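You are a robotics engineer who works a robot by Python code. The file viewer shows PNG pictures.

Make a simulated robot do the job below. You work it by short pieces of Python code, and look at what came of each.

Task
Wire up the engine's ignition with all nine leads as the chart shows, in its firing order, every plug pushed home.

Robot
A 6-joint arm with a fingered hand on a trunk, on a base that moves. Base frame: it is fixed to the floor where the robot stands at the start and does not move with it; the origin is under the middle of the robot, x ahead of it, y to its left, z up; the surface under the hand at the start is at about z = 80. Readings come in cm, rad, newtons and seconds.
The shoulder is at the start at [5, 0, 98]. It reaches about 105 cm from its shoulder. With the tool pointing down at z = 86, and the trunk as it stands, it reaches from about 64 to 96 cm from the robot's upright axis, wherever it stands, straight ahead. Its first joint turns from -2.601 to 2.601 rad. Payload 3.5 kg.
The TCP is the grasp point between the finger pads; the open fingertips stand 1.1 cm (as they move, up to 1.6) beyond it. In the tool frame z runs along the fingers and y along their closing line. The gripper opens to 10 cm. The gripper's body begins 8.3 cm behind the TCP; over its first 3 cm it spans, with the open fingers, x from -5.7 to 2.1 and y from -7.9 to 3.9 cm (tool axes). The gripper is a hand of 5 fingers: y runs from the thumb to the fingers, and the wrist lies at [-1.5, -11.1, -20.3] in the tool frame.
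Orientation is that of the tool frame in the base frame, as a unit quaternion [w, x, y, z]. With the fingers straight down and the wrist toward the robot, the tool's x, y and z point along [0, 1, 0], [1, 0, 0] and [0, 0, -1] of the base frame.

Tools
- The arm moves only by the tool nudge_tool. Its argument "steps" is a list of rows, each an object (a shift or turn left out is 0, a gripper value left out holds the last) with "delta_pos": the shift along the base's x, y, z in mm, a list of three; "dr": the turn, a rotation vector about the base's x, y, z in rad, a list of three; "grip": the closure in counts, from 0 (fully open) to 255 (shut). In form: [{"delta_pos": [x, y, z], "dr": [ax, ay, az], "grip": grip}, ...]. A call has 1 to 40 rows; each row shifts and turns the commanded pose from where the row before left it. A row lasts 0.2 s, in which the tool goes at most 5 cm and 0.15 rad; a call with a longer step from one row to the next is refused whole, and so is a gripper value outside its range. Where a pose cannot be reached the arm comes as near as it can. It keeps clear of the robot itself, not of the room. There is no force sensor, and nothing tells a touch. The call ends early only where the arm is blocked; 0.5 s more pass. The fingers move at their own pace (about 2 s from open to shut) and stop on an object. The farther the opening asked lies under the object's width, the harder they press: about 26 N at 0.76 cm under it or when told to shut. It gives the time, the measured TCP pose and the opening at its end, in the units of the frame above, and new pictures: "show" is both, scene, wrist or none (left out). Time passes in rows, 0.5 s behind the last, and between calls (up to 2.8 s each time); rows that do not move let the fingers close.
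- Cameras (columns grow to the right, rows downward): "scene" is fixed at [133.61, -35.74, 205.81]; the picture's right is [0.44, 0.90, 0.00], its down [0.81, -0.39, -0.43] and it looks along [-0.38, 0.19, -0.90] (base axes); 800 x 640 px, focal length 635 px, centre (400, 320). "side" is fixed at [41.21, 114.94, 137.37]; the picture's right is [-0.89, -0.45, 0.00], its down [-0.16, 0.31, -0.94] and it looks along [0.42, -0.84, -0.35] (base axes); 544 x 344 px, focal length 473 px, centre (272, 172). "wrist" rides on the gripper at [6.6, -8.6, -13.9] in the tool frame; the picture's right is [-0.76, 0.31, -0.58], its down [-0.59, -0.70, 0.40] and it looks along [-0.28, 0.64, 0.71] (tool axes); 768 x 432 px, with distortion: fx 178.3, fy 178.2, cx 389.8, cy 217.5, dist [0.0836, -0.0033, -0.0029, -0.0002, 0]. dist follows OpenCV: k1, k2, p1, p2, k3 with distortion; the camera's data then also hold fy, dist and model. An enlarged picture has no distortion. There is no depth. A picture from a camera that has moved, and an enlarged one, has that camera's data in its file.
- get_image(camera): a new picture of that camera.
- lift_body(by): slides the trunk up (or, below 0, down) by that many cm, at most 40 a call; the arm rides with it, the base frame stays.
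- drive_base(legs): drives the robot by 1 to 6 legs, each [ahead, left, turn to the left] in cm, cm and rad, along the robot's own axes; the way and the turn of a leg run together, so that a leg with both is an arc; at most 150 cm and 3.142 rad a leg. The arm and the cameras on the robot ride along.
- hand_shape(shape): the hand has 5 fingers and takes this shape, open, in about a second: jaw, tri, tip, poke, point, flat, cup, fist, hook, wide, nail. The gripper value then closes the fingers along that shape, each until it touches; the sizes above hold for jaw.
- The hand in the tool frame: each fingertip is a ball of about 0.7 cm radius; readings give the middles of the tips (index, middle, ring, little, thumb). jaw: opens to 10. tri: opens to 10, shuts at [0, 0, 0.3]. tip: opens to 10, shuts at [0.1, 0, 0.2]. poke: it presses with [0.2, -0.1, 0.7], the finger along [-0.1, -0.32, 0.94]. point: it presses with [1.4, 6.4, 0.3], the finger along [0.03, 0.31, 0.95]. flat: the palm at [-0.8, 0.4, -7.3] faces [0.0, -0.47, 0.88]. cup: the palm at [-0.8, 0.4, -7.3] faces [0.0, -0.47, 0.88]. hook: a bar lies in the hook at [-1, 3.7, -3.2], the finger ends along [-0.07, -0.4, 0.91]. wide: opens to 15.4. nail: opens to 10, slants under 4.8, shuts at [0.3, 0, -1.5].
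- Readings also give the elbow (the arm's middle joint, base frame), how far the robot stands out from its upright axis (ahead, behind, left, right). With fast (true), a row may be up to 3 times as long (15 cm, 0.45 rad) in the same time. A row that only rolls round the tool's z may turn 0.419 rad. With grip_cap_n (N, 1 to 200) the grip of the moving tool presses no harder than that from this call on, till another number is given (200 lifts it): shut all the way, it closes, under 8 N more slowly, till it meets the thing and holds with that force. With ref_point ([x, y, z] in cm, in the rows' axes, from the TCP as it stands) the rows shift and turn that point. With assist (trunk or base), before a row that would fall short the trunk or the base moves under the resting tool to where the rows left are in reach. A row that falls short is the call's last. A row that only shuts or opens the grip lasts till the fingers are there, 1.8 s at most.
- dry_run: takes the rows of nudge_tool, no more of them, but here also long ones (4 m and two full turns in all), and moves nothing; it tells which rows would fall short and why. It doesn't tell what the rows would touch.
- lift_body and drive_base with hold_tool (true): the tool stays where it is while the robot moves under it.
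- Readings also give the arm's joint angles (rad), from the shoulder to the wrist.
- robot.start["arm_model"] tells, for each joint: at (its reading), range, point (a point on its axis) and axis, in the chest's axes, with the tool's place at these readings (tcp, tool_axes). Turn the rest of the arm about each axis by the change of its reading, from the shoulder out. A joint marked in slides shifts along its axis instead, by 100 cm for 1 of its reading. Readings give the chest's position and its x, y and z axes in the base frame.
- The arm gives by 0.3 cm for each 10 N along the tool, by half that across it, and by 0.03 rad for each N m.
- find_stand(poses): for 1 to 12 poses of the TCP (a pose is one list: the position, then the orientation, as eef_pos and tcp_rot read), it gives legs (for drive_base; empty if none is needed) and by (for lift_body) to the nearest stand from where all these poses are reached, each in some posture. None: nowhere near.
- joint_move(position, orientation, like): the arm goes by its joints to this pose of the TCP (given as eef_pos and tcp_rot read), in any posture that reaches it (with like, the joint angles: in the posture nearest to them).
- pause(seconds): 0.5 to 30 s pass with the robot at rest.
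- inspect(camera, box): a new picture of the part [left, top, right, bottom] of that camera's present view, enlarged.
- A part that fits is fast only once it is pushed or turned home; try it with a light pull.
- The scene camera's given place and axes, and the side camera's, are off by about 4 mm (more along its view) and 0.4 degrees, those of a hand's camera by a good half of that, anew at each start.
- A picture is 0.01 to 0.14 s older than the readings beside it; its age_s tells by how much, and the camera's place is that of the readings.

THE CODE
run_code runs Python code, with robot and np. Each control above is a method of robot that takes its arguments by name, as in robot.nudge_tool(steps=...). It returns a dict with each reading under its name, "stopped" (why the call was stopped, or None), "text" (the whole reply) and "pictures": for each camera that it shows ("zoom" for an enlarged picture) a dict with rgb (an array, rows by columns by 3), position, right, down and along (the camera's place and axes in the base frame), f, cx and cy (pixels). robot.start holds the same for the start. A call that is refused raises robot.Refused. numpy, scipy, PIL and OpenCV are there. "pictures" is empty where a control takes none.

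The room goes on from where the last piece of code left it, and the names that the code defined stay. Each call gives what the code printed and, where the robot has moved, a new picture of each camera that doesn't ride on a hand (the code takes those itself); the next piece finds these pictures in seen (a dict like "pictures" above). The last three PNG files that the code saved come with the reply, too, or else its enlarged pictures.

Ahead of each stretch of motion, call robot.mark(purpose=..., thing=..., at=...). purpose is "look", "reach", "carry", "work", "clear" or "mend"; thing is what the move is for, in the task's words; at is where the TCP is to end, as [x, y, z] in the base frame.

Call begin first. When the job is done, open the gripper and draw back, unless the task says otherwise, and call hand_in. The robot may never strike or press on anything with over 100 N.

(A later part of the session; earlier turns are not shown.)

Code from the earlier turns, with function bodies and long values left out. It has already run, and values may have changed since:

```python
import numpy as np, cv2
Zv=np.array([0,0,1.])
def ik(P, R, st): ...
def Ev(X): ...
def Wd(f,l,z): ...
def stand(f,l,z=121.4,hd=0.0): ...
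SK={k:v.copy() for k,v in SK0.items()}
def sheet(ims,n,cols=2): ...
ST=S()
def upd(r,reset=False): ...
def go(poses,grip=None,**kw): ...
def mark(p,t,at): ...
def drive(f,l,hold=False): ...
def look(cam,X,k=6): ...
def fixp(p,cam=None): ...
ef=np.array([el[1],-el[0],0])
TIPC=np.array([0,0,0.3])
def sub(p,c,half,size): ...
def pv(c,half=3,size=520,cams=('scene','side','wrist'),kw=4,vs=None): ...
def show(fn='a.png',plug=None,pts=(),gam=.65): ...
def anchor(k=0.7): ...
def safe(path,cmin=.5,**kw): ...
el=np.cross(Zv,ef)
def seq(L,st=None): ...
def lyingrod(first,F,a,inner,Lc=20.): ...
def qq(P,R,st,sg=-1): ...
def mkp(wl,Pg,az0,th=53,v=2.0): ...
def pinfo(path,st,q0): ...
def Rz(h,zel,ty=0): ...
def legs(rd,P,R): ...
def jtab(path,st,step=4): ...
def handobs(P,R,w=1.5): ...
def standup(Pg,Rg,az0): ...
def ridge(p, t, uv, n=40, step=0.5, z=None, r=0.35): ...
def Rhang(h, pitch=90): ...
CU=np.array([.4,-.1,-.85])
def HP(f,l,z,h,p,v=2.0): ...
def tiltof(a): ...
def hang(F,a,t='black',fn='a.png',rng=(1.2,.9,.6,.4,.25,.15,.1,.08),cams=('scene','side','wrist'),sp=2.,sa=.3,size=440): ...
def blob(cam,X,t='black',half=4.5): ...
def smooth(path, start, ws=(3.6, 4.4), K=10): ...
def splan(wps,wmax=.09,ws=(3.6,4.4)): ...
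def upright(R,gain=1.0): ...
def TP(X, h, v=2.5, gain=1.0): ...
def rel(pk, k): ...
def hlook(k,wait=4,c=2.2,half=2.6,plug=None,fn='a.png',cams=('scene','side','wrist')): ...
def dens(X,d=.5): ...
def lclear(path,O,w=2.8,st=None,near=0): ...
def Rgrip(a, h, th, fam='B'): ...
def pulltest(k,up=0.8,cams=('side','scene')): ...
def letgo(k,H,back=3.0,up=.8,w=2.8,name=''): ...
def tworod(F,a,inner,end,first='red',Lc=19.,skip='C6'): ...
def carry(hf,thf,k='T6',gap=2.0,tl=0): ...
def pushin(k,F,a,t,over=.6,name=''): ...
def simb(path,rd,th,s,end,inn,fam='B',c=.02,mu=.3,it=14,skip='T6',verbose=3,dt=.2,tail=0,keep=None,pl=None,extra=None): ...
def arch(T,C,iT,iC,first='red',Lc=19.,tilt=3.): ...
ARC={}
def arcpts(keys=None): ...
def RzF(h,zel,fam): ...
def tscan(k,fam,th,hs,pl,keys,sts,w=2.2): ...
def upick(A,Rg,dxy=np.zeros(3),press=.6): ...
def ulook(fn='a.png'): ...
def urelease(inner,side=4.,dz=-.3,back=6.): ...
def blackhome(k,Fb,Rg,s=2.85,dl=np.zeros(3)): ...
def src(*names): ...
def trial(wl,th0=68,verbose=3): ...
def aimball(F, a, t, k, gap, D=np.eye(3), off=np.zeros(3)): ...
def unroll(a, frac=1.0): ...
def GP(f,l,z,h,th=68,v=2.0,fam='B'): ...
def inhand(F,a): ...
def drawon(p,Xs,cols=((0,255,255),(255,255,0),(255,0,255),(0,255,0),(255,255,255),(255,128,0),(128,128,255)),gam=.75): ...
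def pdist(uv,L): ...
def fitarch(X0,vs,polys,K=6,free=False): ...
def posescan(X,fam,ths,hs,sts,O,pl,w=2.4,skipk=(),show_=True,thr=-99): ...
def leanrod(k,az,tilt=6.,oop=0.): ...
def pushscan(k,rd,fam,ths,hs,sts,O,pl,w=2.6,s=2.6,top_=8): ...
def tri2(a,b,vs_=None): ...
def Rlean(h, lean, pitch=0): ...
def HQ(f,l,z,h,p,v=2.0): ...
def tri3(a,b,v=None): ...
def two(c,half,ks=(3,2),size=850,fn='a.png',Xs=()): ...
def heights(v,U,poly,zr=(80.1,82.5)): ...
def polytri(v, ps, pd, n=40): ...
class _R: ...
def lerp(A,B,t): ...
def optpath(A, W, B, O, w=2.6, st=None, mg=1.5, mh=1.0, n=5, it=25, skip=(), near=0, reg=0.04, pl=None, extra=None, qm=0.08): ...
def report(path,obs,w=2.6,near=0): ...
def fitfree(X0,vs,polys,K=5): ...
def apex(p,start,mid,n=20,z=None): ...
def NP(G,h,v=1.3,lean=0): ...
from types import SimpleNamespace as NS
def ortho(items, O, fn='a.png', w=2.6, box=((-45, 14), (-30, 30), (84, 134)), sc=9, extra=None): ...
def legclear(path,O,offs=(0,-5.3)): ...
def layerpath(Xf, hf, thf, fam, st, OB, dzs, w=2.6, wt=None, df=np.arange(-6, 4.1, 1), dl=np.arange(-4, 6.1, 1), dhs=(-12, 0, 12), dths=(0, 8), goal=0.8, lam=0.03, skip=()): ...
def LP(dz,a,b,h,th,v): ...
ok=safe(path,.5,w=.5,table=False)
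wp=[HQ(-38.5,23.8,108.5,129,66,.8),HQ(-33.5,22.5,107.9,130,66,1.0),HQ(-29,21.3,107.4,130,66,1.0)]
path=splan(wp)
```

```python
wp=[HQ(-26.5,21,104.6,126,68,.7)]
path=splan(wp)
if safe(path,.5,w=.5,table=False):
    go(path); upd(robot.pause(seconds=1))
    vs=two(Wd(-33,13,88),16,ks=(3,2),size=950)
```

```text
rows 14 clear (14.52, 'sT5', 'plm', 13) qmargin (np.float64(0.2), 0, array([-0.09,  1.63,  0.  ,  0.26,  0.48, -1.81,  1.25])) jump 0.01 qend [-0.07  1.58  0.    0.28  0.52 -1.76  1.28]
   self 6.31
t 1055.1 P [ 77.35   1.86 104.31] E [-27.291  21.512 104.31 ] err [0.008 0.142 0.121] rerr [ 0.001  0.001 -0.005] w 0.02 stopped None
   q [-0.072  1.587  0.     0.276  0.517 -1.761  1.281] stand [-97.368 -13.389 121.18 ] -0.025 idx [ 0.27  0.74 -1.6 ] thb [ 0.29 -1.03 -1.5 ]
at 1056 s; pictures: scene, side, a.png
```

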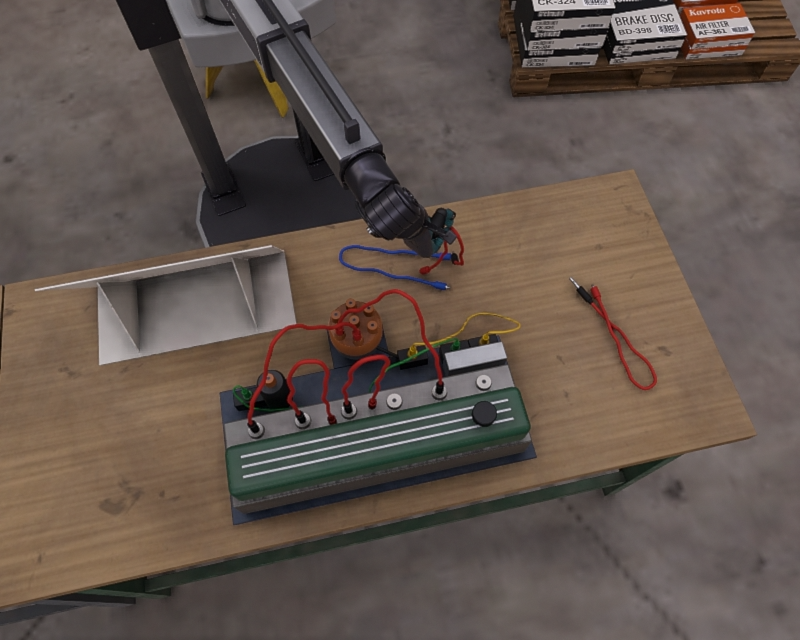

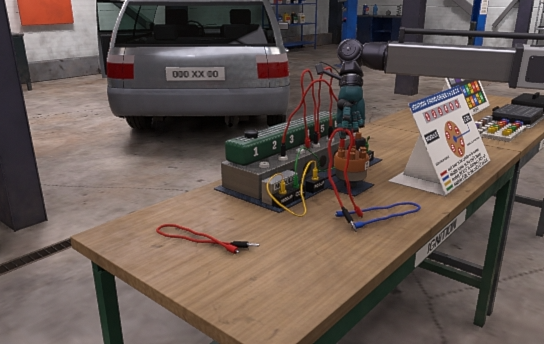

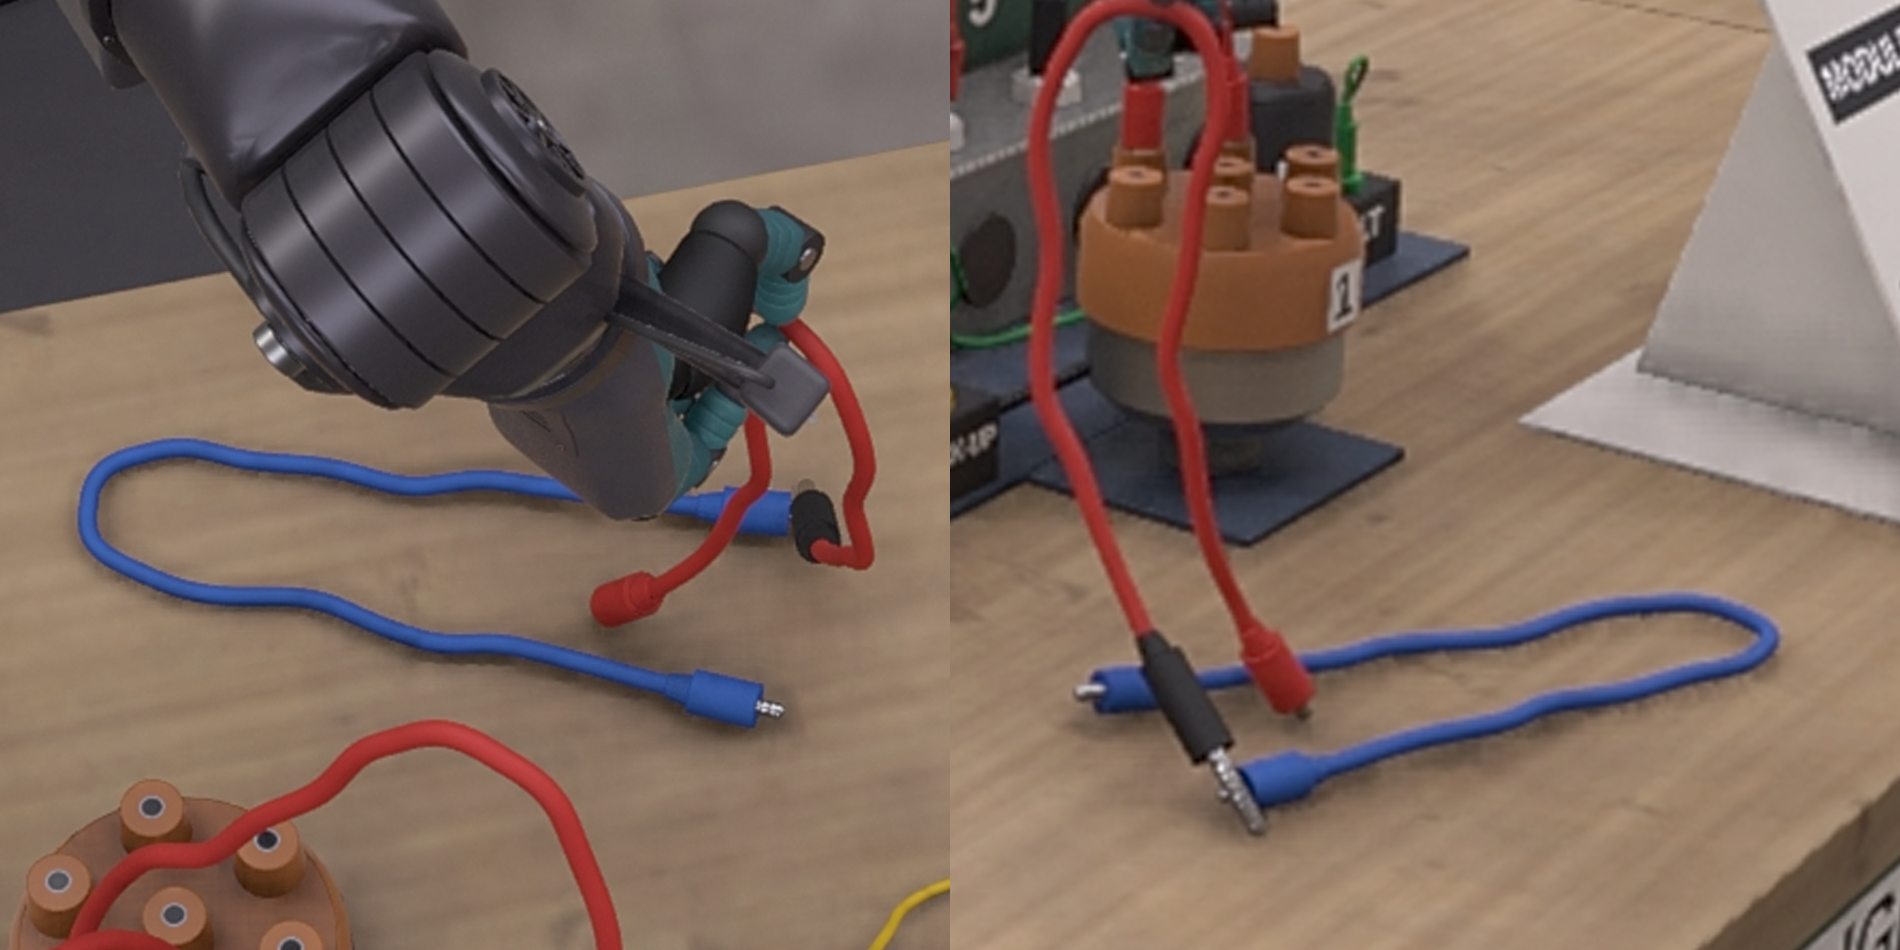

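```python
H3=ARC['5'].copy(); H3=H3-SK['C5']+SK['C3']; H3[:,:2]-=np.outer(np.clip(Ev(H3)[:,0]-.3,0,9),ef[:2]); H3u=H3.copy(); H3u[:2]+=Zv*1.9
O=arcpts(['6','2','5','4'])
sts=[stand(-80,l,121.2,-.029) for l in (-10,0,10,20,30,44)]
rd3=NS(X=H3u)
pushscan('C3',rd3,'B',(40,46,52,58,64,70,78),(-10,0,10,18,26,34,42,50,60),sts,O,ST.plugged,top_=12)
print()
pushscan('C3',rd3,'A',(38,45,52),(-50,-40,-30,-20,-10,0,10,20),sts,O,ST.plugged,top_=6)
```

```text
6.3 B 40 0 [-80.0, -10.0] (2.5, 'pT6', 'plm') (1.1, 'idx', 0, [0.3, 0.9, 96.6]) own (0.9, 'thb') red 0.7
5.9 B 40 10 [-80.0, -10.0] (1.7, 'pT6', 'plm') (0.5, 'idx', 0, [0.3, 0.9, 96.6]) own (1.7, 'thb') red 1.4
5.7 B 46 0 [-80.0, -10.0] (2.8, 'pT6', 'plm') (0.7, 'cam', 1, [-4.9, 10.8, 107.4]) own (0.8, 'thb') red 0.6
5.6 B 46 10 [-80.0, -10.0] (2.1, 'pT6', 'plm') (0.2, 'cam', 0, [-6.1, 10.3, 109.5]) own (1.5, 'thb') red 1.2
5.5 B 52 0 [-80.0, -10.0] (3.1, 'cover', 'idx') (0.7, 'idx', 0, [0.3, 0.9, 96.6]) own (0.7, 'thb') red 0.6
5.4 B 40 18 [-80.0, -10.0] (1.5, 'pT6', 'plm') (0.0, 'idx', 1, [0.3, 0.5, 94.6]) own (2.0, 'idx') red 1.9
5.4 B 52 10 [-80.0, -10.0] (2.8, 'cover', 'idx') (0.0, 'cam', 1, [-5.2, 10.7, 107.8]) own (1.3, 'thb') red 1.2
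5.3 B 46 18 [-80.0, -10.0] (2.1, 'pT6', 'plm') (-0.1, 'idx', 1, [0.3, 0.5, 94.6]) own (1.9, 'idx') red 1.8
5.2 B 58 10 [-80.0, -10.0] (2.6, 'cover', 'idx') (-0.2, 'idx', 0, [0.3, 1.0, 97.1]) own (1.2, 'thb') red 1.1
5.0 B 52 18 [-80.0, -10.0] (2.5, 'cover', 'idx') (-0.4, 'cam', 0, [-6.4, 10.2, 110.0]) own (1.7, 'idx') red 1.7
4.9 B 40 26 [-80.0, -10.0] (1.2, 'pT6', 'plm') (-0.5, 'idx', 1, [0.3, 0.5, 94.6]) own (2.0, 'idx') red 2.4
4.8 B 46 26 [-80.0, -10.0] (2.1, 'pT6', 'plm') (-0.6, 'idx', 1, [0.3, 0.5, 94.6]) own (1.9, 'idx') red 2.3

1.2 A 38 -30 [-80.0, -10.0] (1.6, 'pC2', 'idx') (-1.7, 'fln', 0, [-12.7, 1.6, 106.5]) own (0.1, 'idx') red 0.1
1.2 A 38 20 [-80.0, 10.0] (1.8, 'chart', 'boom') (-2.8, 'fln', 0, [-9.3, -7.0, 107.2]) own (0.3, 'rng') red 3.2
1.2 A 45 -10 [-80.0, -10.0] (1.3, 'pT2', 'cam') (-1.8, 'fln', 1, [-13.3, 0.2, 104.5]) own (-0.2, 'lit') red 1.4
0.7 A 38 -50 [-80.0, -10.0] (0.8, 'cover', 'mid') (0.0, 'plm', 0, [-1.2, 12.8, 99.5]) own (-0.7, 'mid') red -0.2
0.6 A 38 -20 [-80.0, -10.0] (2.2, 'pC2', 'idx') (-3.6, 'fln', 0, [-12.9, 1.0, 105.7]) own (0.4, 'rng') red 0.8
0.6 A 52 -10 [-80.0, -10.0] (2.4, 'cover', 'rng') (-0.8, 'fln', 1, [-10.4, -5.0, 104.6]) own (-1.0, 'lit') red 1.4
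at 1056 s; pictures: none, as the robot has not moved
```

```python
Oa=np.vstack([dens(ARC[k]) for k in ('6','2','5','4')])
st0=stand(-80,-10,121.2,-.029); its=[]
for X,th,h in ((SK['C3']+Zv*3.4,55,8),(Wd(0.3,9.6,91.4),55,25),(SK['T3']+Zv*1.45,60,0)):
    R=RzF(h,th,'B'); its.append((X-R@TIPC,R,st0))
ortho(its,Oa,extra=dens(H3),box=((-45,10),(-20,32),(84,126)),sc=10)
```

```text
at 1056 s; pictures: a.png
```

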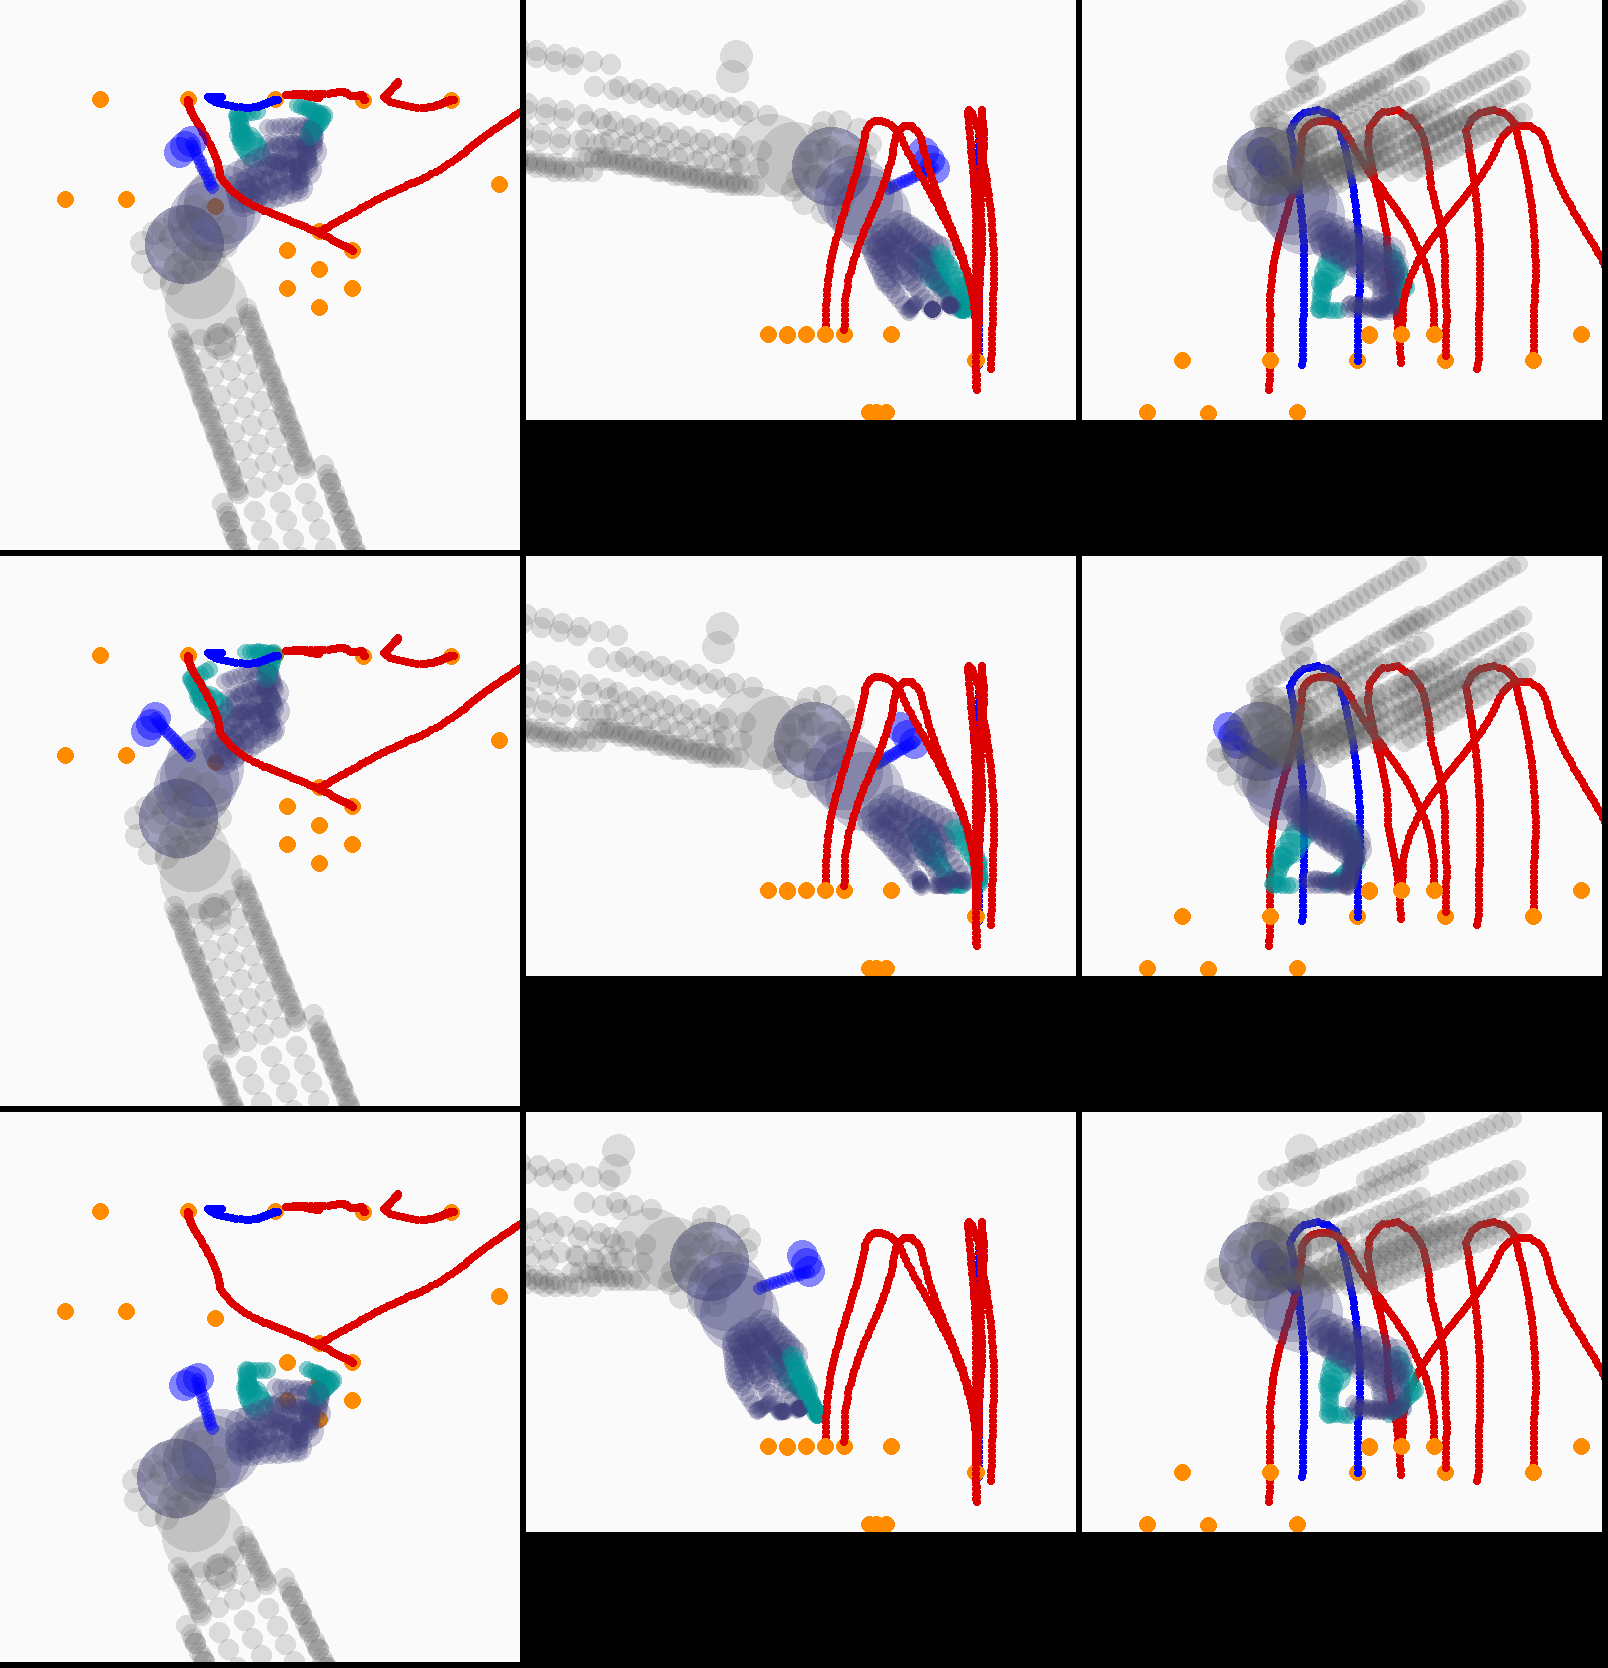

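```python
wp=[HQ(-30.5,22.5,107.5,126,68,.9),HQ(-33,24.5,110.5,120,68,1.1),HQ(-34,26,116,100,68,1.5)]
path=splan(wp)
if safe(path,.5,w=.5,table=False):
    mark('carry','red lead for cylinder 3',path[-1][0]); go(path)
    drive(-85,4); anchor(); upd(robot.pause(seconds=2))
    c=ST.P+ST.R@CU-Zv*14; vs=two(c,18,ks=(2,1)); print(ST.w)
```

```text
rows 22 clear (14.53, 'sT5', 'plm', 0) qmargin (np.float64(0.239), 8, array([-0.1 ,  1.62,  0.  ,  0.25,  0.52, -1.77,  1.33])) jump 0.08 qend [-0.18  1.76  0.    0.17  0.53 -1.62  1.85]
   self 6.4
t 1060.7 P [ 71.53   8.88 115.8 ] E [-34.592  26.975 115.8  ] err [0.006 0.313 0.211] rerr [-0.002  0.002 -0.002] w 0.03 stopped None
   q [-0.182  1.766  0.     0.171  0.529 -1.63   1.861] stand [-97.402 -13.376 121.18 ] -0.025 idx [ 0.27  0.74 -1.6 ] thb [ 0.29 -1.03 -1.5 ]
t 1062.8 P [ 87.79  23.23 115.71] E [-22.142  44.732 115.71 ] err [0. 0. 0.] rerr [0. 0. 0.] w 0.03 stopped None
   q [-0.182  1.766  0.     0.171  0.529 -1.63   1.859] stand [-84.841   4.387 121.06 ] -0.025 idx [ 0.27  0.74 -1.6 ] thb [ 0.29 -1.03 -1.5 ]
anchor: cam-tcp [ 0.047 -0.291  0.083] Pc [ 87.807  23.128 115.739]
0.03
at 1066 s; pictures: scene, side, a.png
```

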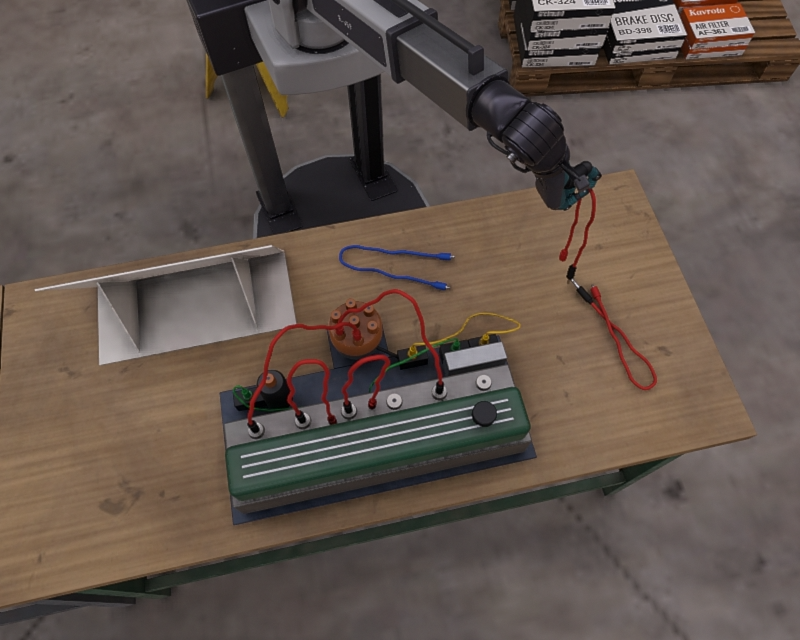

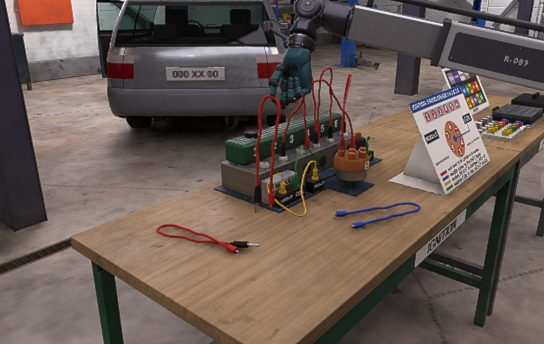

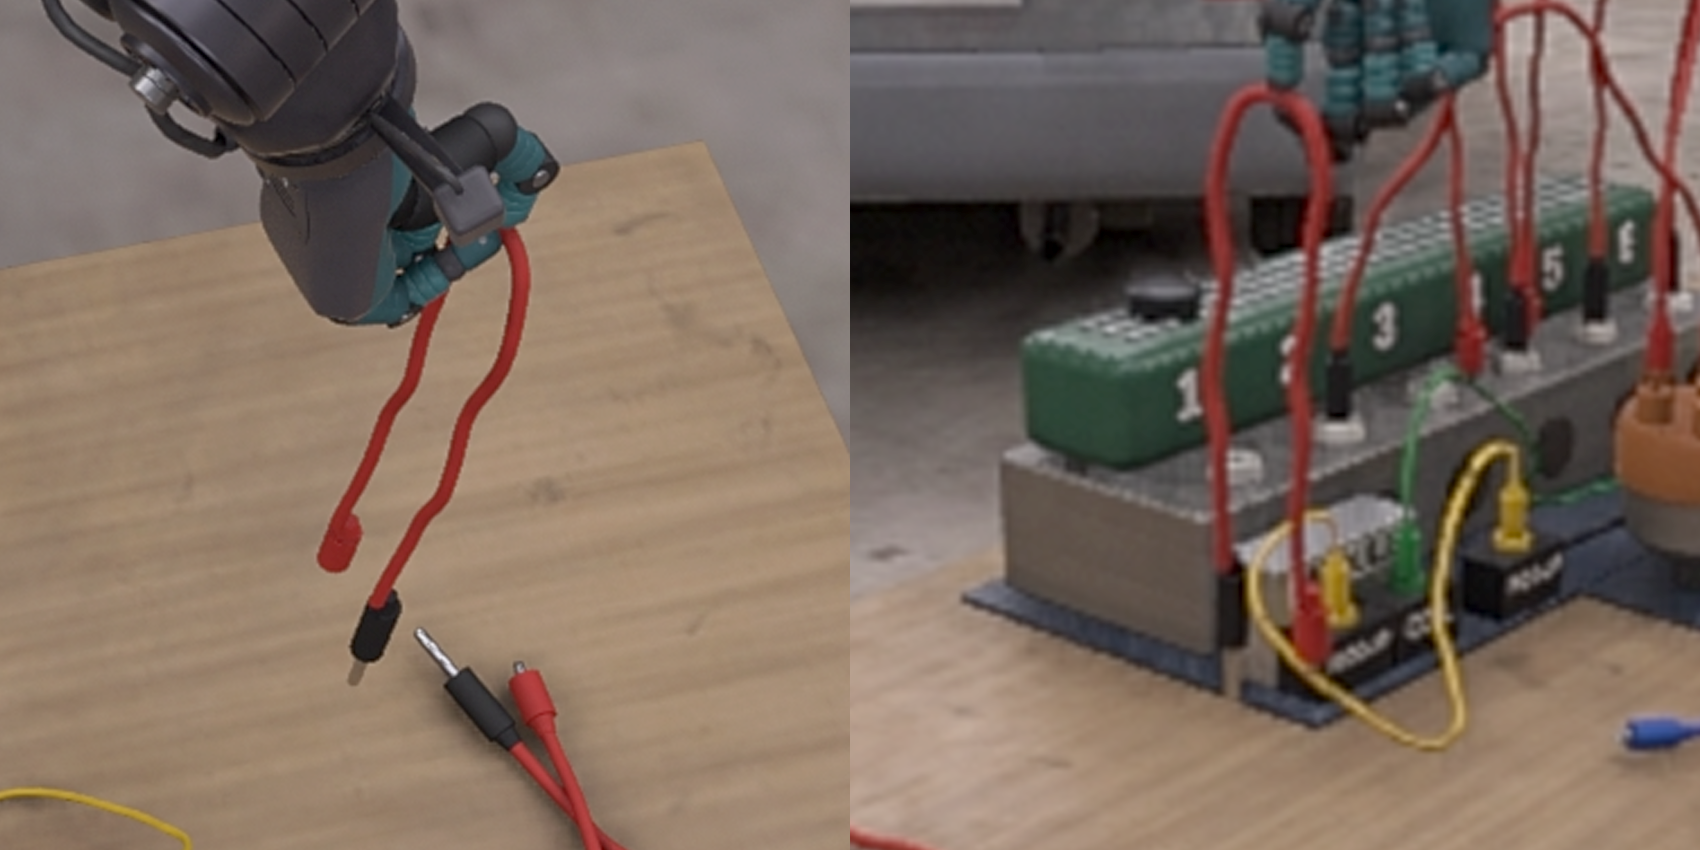

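```python
Fk=tri3((367,650),(1231,642)); Tk=tri3((355,680),(1231,695)); Fr=tri3((334,560),(1311,655)); print(Ev(Fk),Ev(Tk),Ev(Fr),Ev(ST.P+ST.R@CU))
ST.Ft=ST.Rc.T@(Fk-ST.Pc); ST.at=ST.Rc.T@-Zv; ST.t='black'; print(ST.Ft,ST.at,ST.Rc.T@(Fr-Fk))
Oall=arcpts(['6','2','5','4'])
h3=18
wp=[TP(Wd(-12,40,95),75,2.2),TP(Wd(0,33,102),45,2.4),TP(Wd(5,24,102),30,2.4),TP(Wd(5.5,12,101.5),h3,2.2),TP(Wd(4,6.2,101),h3,1.8),TP(Wd(.8,5.2,99.5),h3,1.4),TP(Wd(0,5.0,96.5),h3,1.2),TP(SK['C3']+Zv*2.6+el*.5,h3,1.2)]
path=splan(wp)
ok=safe(path,1,w=.5); report(path,{'arch':Oall},w=.5); print(legclear(path,Oall,offs=(0,-4.3)),ok)
for i in range(0,len(path),4): print(i,ik(*path[i],ST.st)[0][3:].round(2))
```

```text
[[-17.427  42.506  90.511]] [[-17.328  42.482  87.835]] [[-21.962  42.294  91.084]] [[-21.586  43.937 116.182]]
[ 4.309 24.458  6.788] [0.003 0.927 0.376] [-4.504 -0.737  0.328]
rows 43 clear (19.33, 'pC2', 'mid', 42) qmargin (np.float64(0.074), 25, array([ 0.08,  1.92,  0.  ,  0.29,  0.12, -1.39,  2.93])) jump 0.08 qend [ 0.19  1.83  0.    0.21  0.16 -1.3   2.85]
   self 5.74
   arch (5.7, 'plm', 42, [-9.3, 8.6, 113.9])
((1.6, 0, 42, [0.5, 3.4, 111.8]), (2.9, 'cover', 35)) True
0 [ 0.17  0.53 -1.63  1.86]
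4 [ 0.17  0.51 -1.6   1.97]
8 [ 0.19  0.43 -1.53  2.26]
12 [ 0.24  0.33 -1.47  2.52]
16 [ 0.28  0.23 -1.43  2.73]
20 [ 0.3   0.16 -1.4   2.86]
24 [ 0.29  0.12 -1.39  2.92]
28 [ 0.28  0.13 -1.39  2.9 ]
32 [ 0.24  0.16 -1.38  2.86]
36 [ 0.22  0.16 -1.33  2.85]
40 [ 0.21  0.16 -1.3   2.85]
at 1069 s; pictures: scene, side
```

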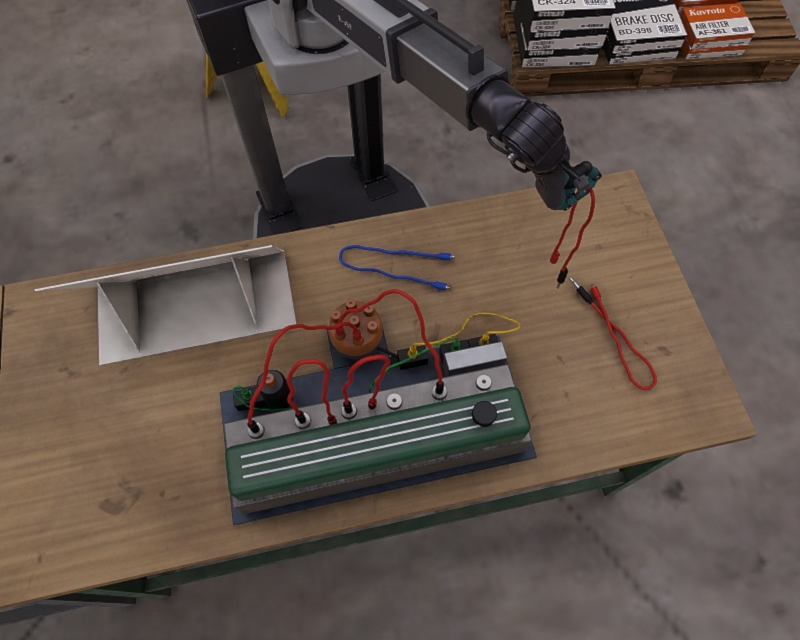

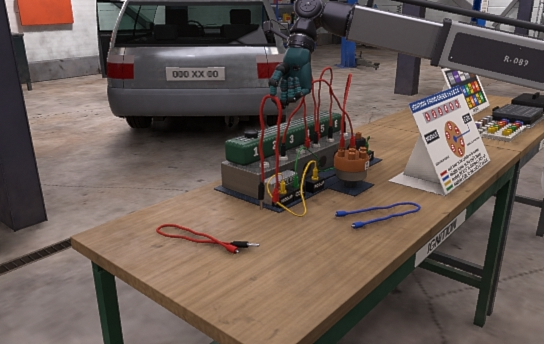

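```python
upd(robot.pause(seconds=8)); ims=[]; VV=[]
for i in range(3):
    c=Fk-ef*1.5; v=[sub(fixp(look(cn,c,k)),c,6,400) for cn,k in (('scene',4),('side',3))]; VV.append(v); ims+=[drawon(p,[]) for p in v]
    upd(robot.pause(seconds=.5))
sheet([ims[0],ims[2],ims[4],ims[1],ims[3],ims[5]],'a.png',3)
```

```text
at 1082 s; pictures: scene, side, a.png
```

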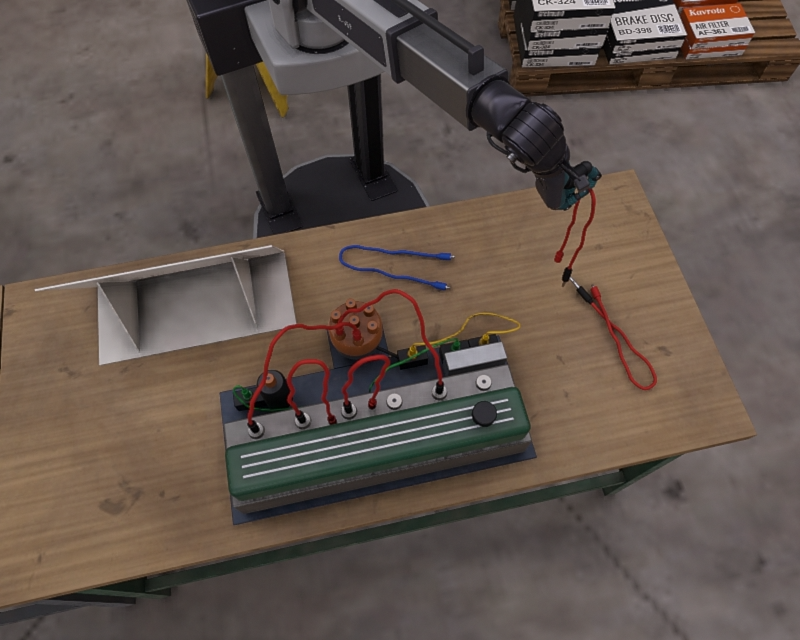

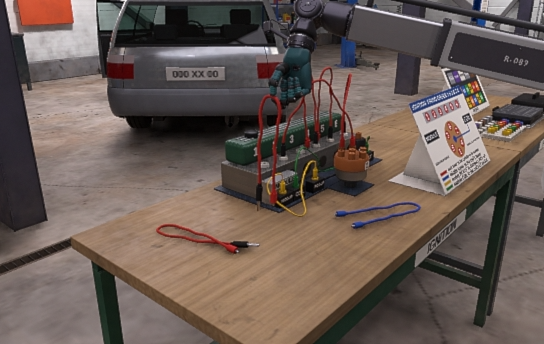

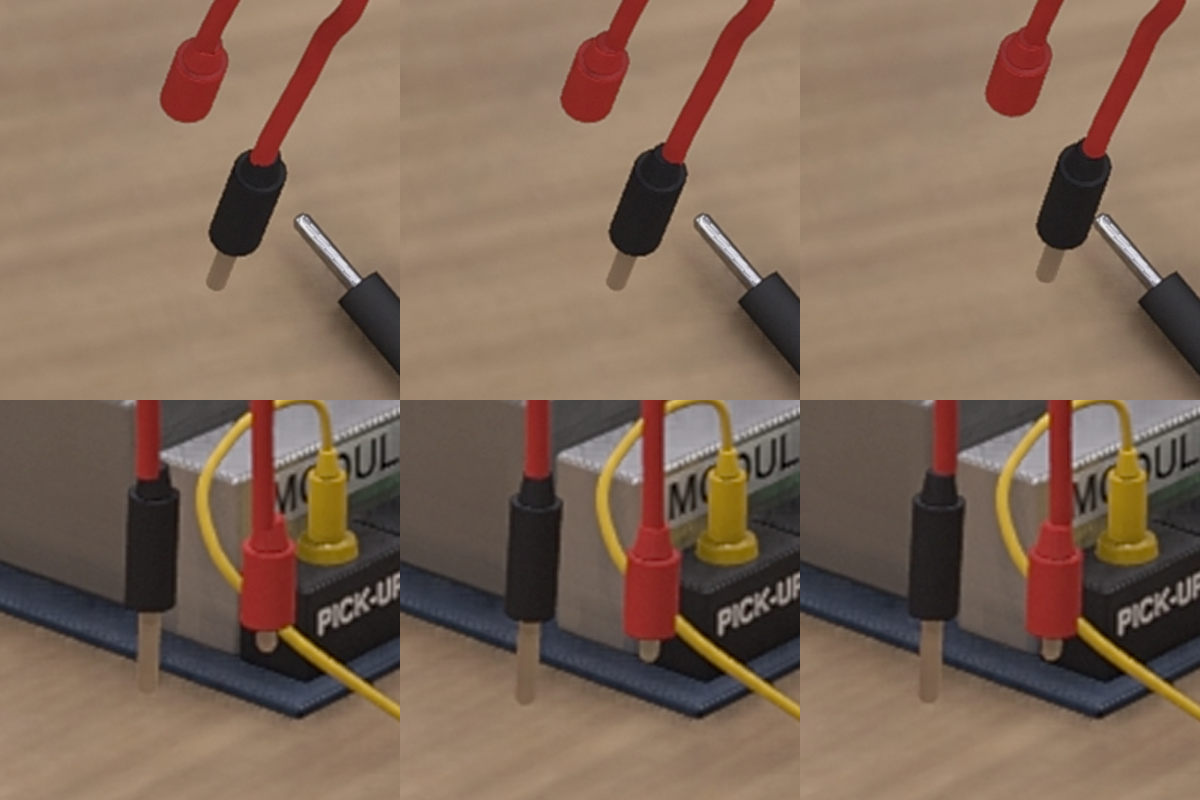

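```python
v=VV[0]; Fk=tri3((245,231),(540,208),v); Fr=tri3((197,97),(658,229),v); print(Ev(Fk),Ev(Fr))
ST.Ft=ST.Rc.T@(Fk-ST.Pc); print(ST.Ft,ST.Rc.T@(Fr-Fk))
h3=19
wp=[TP(Wd(-12,40,95),75,2.2),TP(Wd(0,33,102),45,2.4),TP(Wd(5,24,102),31,2.4),TP(Wd(5.5,12,101.5),h3+2,2.2),TP(Wd(4,6.2,101),h3,1.8),TP(Wd(.8,5.2,99.5),h3,1.4),TP(Wd(0,5.0,96.5),h3,1.2),TP(SK['C3']+Zv*2.6+el*.4,h3,1.2)]
path=splan(wp)
if safe(path,1,w=.5):
    mark('carry','black plug of the lead for cylinder 3',path[-1][0])
    go(path); hlook('C3',8,c=2.6,half=3.2)
```

```text
[[-17.664  43.643  90.273]] [[-22.127  43.465  90.819]]
[ 4.275 24.242  7.954] [-4.428 -0.72   0.357]
rows 42 clear (19.84, 'pC2', 'mid', 41) qmargin (np.float64(0.125), 24, array([ 0.09,  1.93,  0.  ,  0.28,  0.15, -1.4 ,  2.88])) jump 0.08 qend [ 0.21  1.84  0.    0.2   0.18 -1.31  2.82]
   self 5.83
t 1091.7 P [101.04 -16.63 121.13] E [  0.069   9.08  121.13 ] err [-0.012 -0.176  0.141] rerr [-0.006 -0.003  0.001] w 0.03 stopped None
   q [ 0.206  1.836  0.     0.199  0.173 -1.314  2.812] stand [-84.819   4.382 121.06 ] -0.025 idx [ 0.27  0.74 -1.6 ] thb [ 0.29 -1.03 -1.5 ]
at 1100 s; pictures: scene, side, a.png
```

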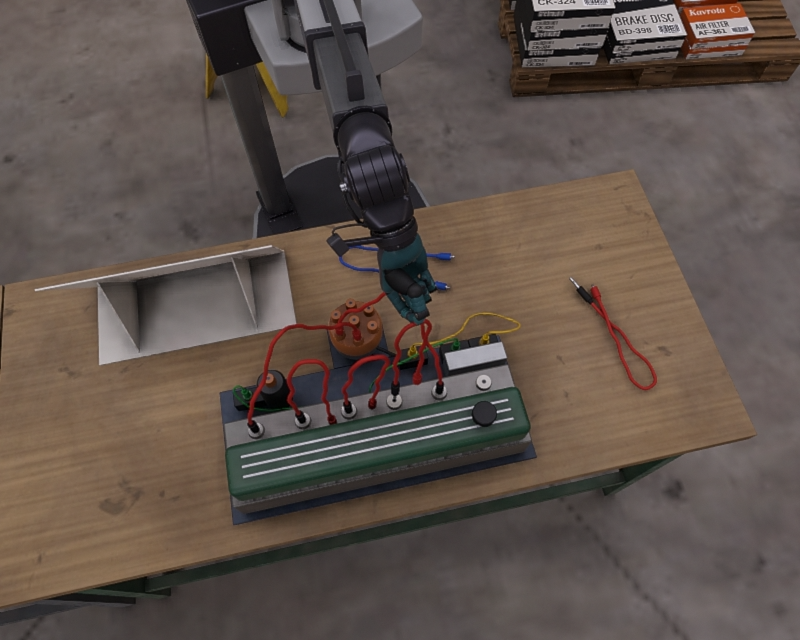

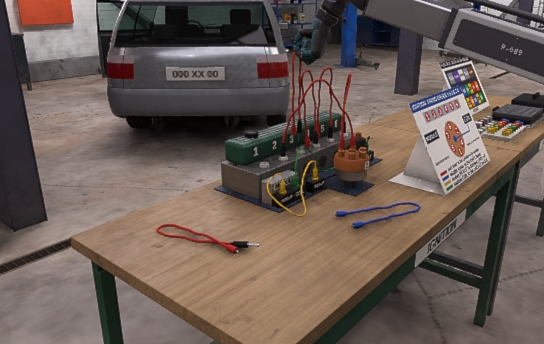

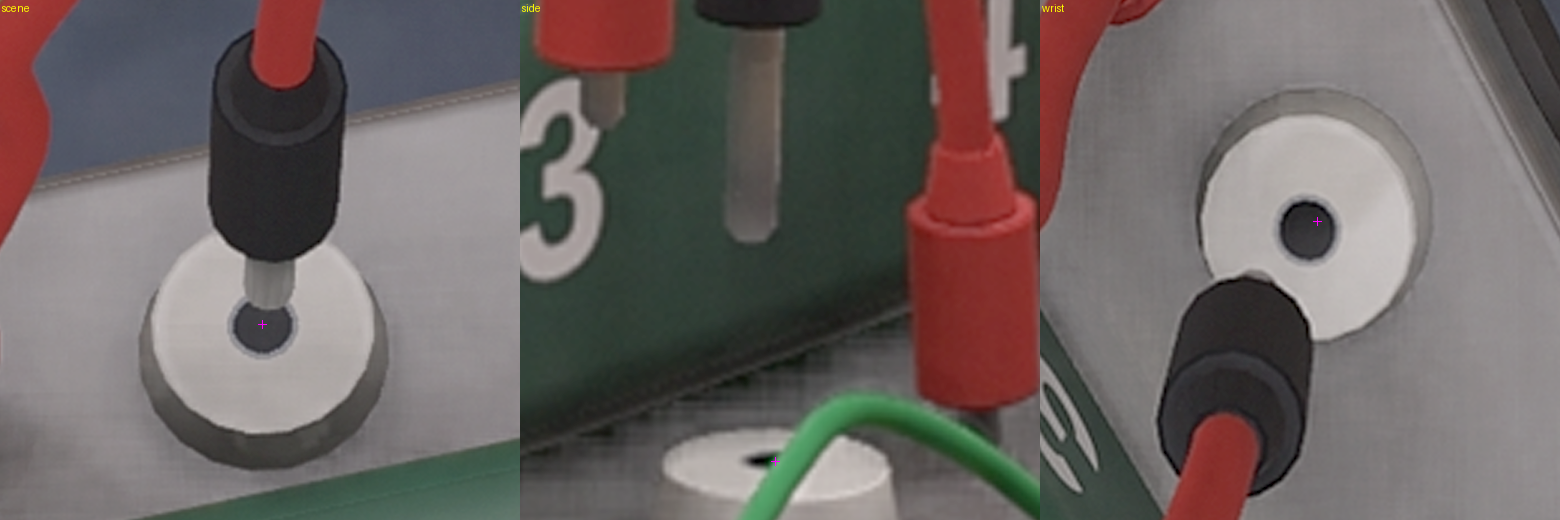

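```python
Y=rel([((269,288),(262,324)),((751,218),(776,461)),((1252,292),(1307,230))],'C3')
hlook('C3',1.5,c=2.6,half=3.2); v1=[np.array(p['rgb']) for p in ST.pv]
upd(robot.pause(seconds=.5)); pv(SK['C3']+Zv*2.6,3.2,size=520,kw=6); show('b.png')
```

```text
rel f,l,z [ 0.49 -0.02  3.01] resid [0.04, 0.02, 0.03]
at 1102 s; pictures: scene, side, a.png, b.png
```

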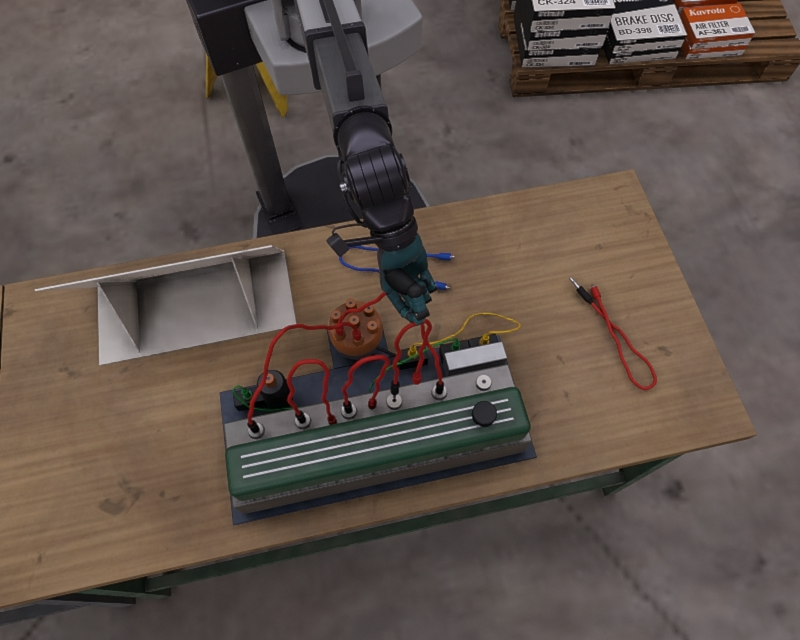

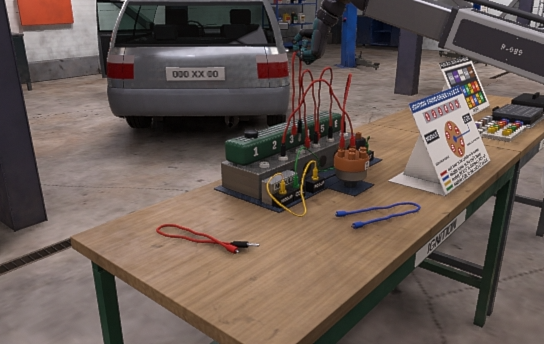

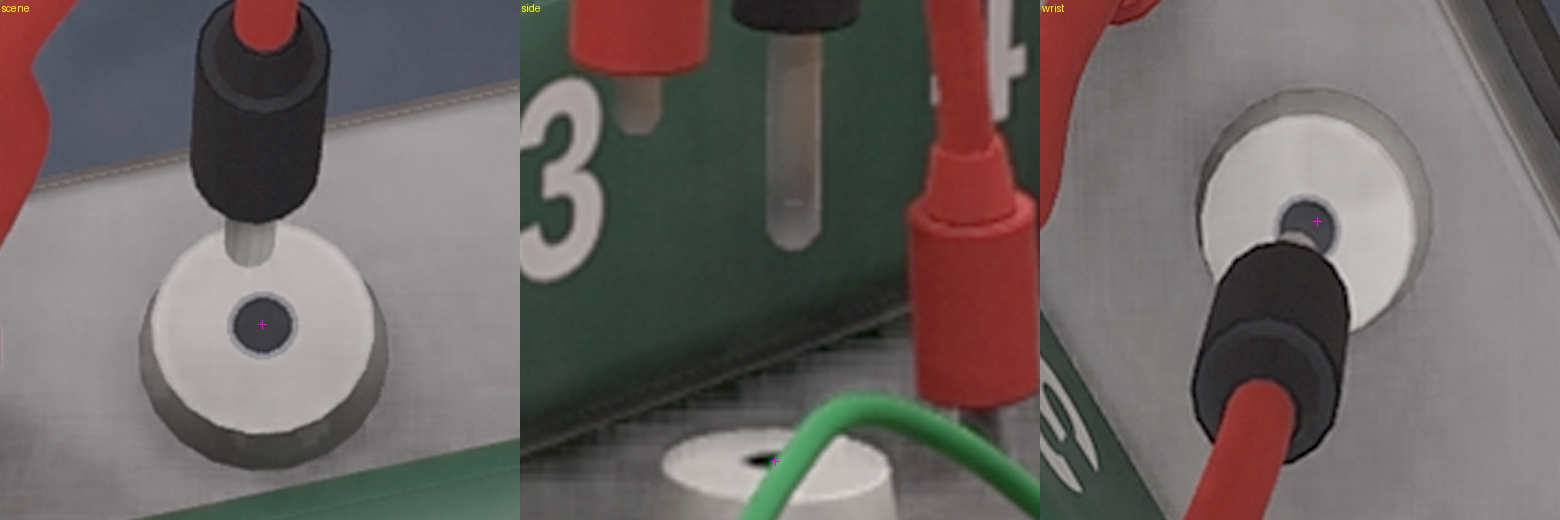

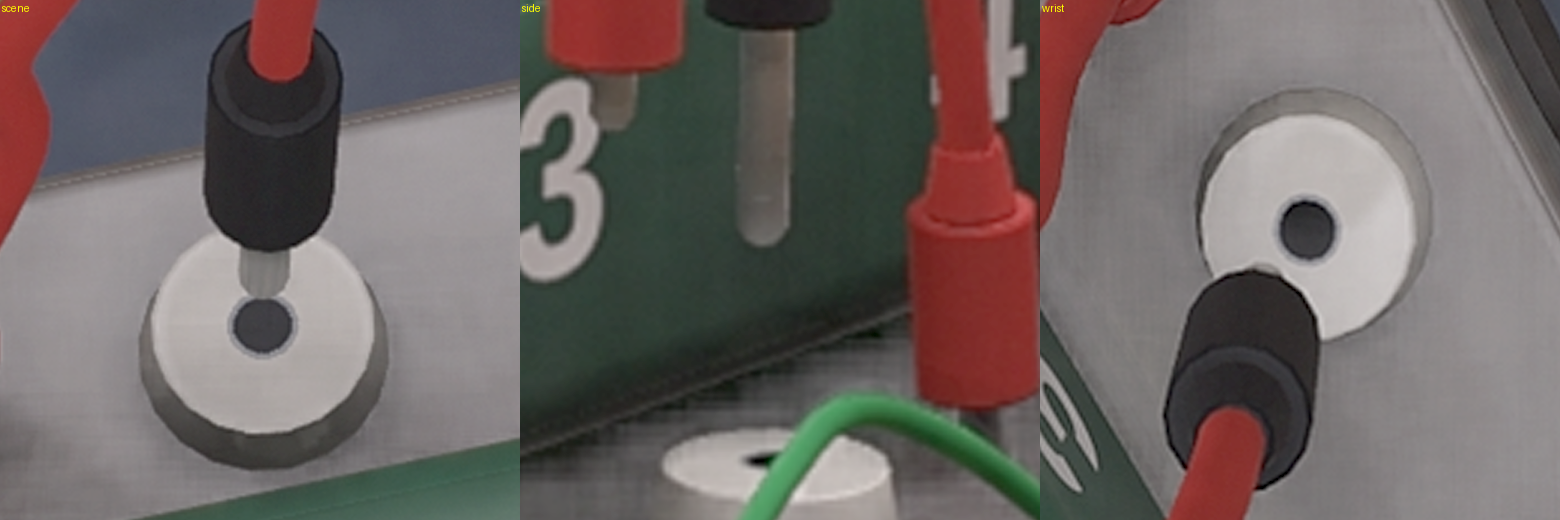

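```python
d=-(ef*0.2+el*-0.11)+Zv*(0.68-3.0)
go(splan([(ST.Pc+d,None,.6)])); hlook('C3',14,c=1.5,half=2.2); upd(robot.pause(seconds=.5)); pv(SK['C3']+Zv*1.5,2.2,size=520,kw=6); show('b.png')
```

```text
t 1104.3 P [100.82 -16.27 118.82] E [ -0.229   9.379 118.82 ] err [-0.064  0.03   0.151] rerr [-0.006 -0.003  0.001] w 0.03 stopped None
   q [ 0.202  1.803  0.     0.19   0.173 -1.281  2.81 ] stand [-84.819   4.382 121.06 ] -0.025 idx [ 0.27  0.74 -1.6 ] thb [ 0.29 -1.03 -1.5 ]
at 1119 s; pictures: scene, side, a.png, b.png
```

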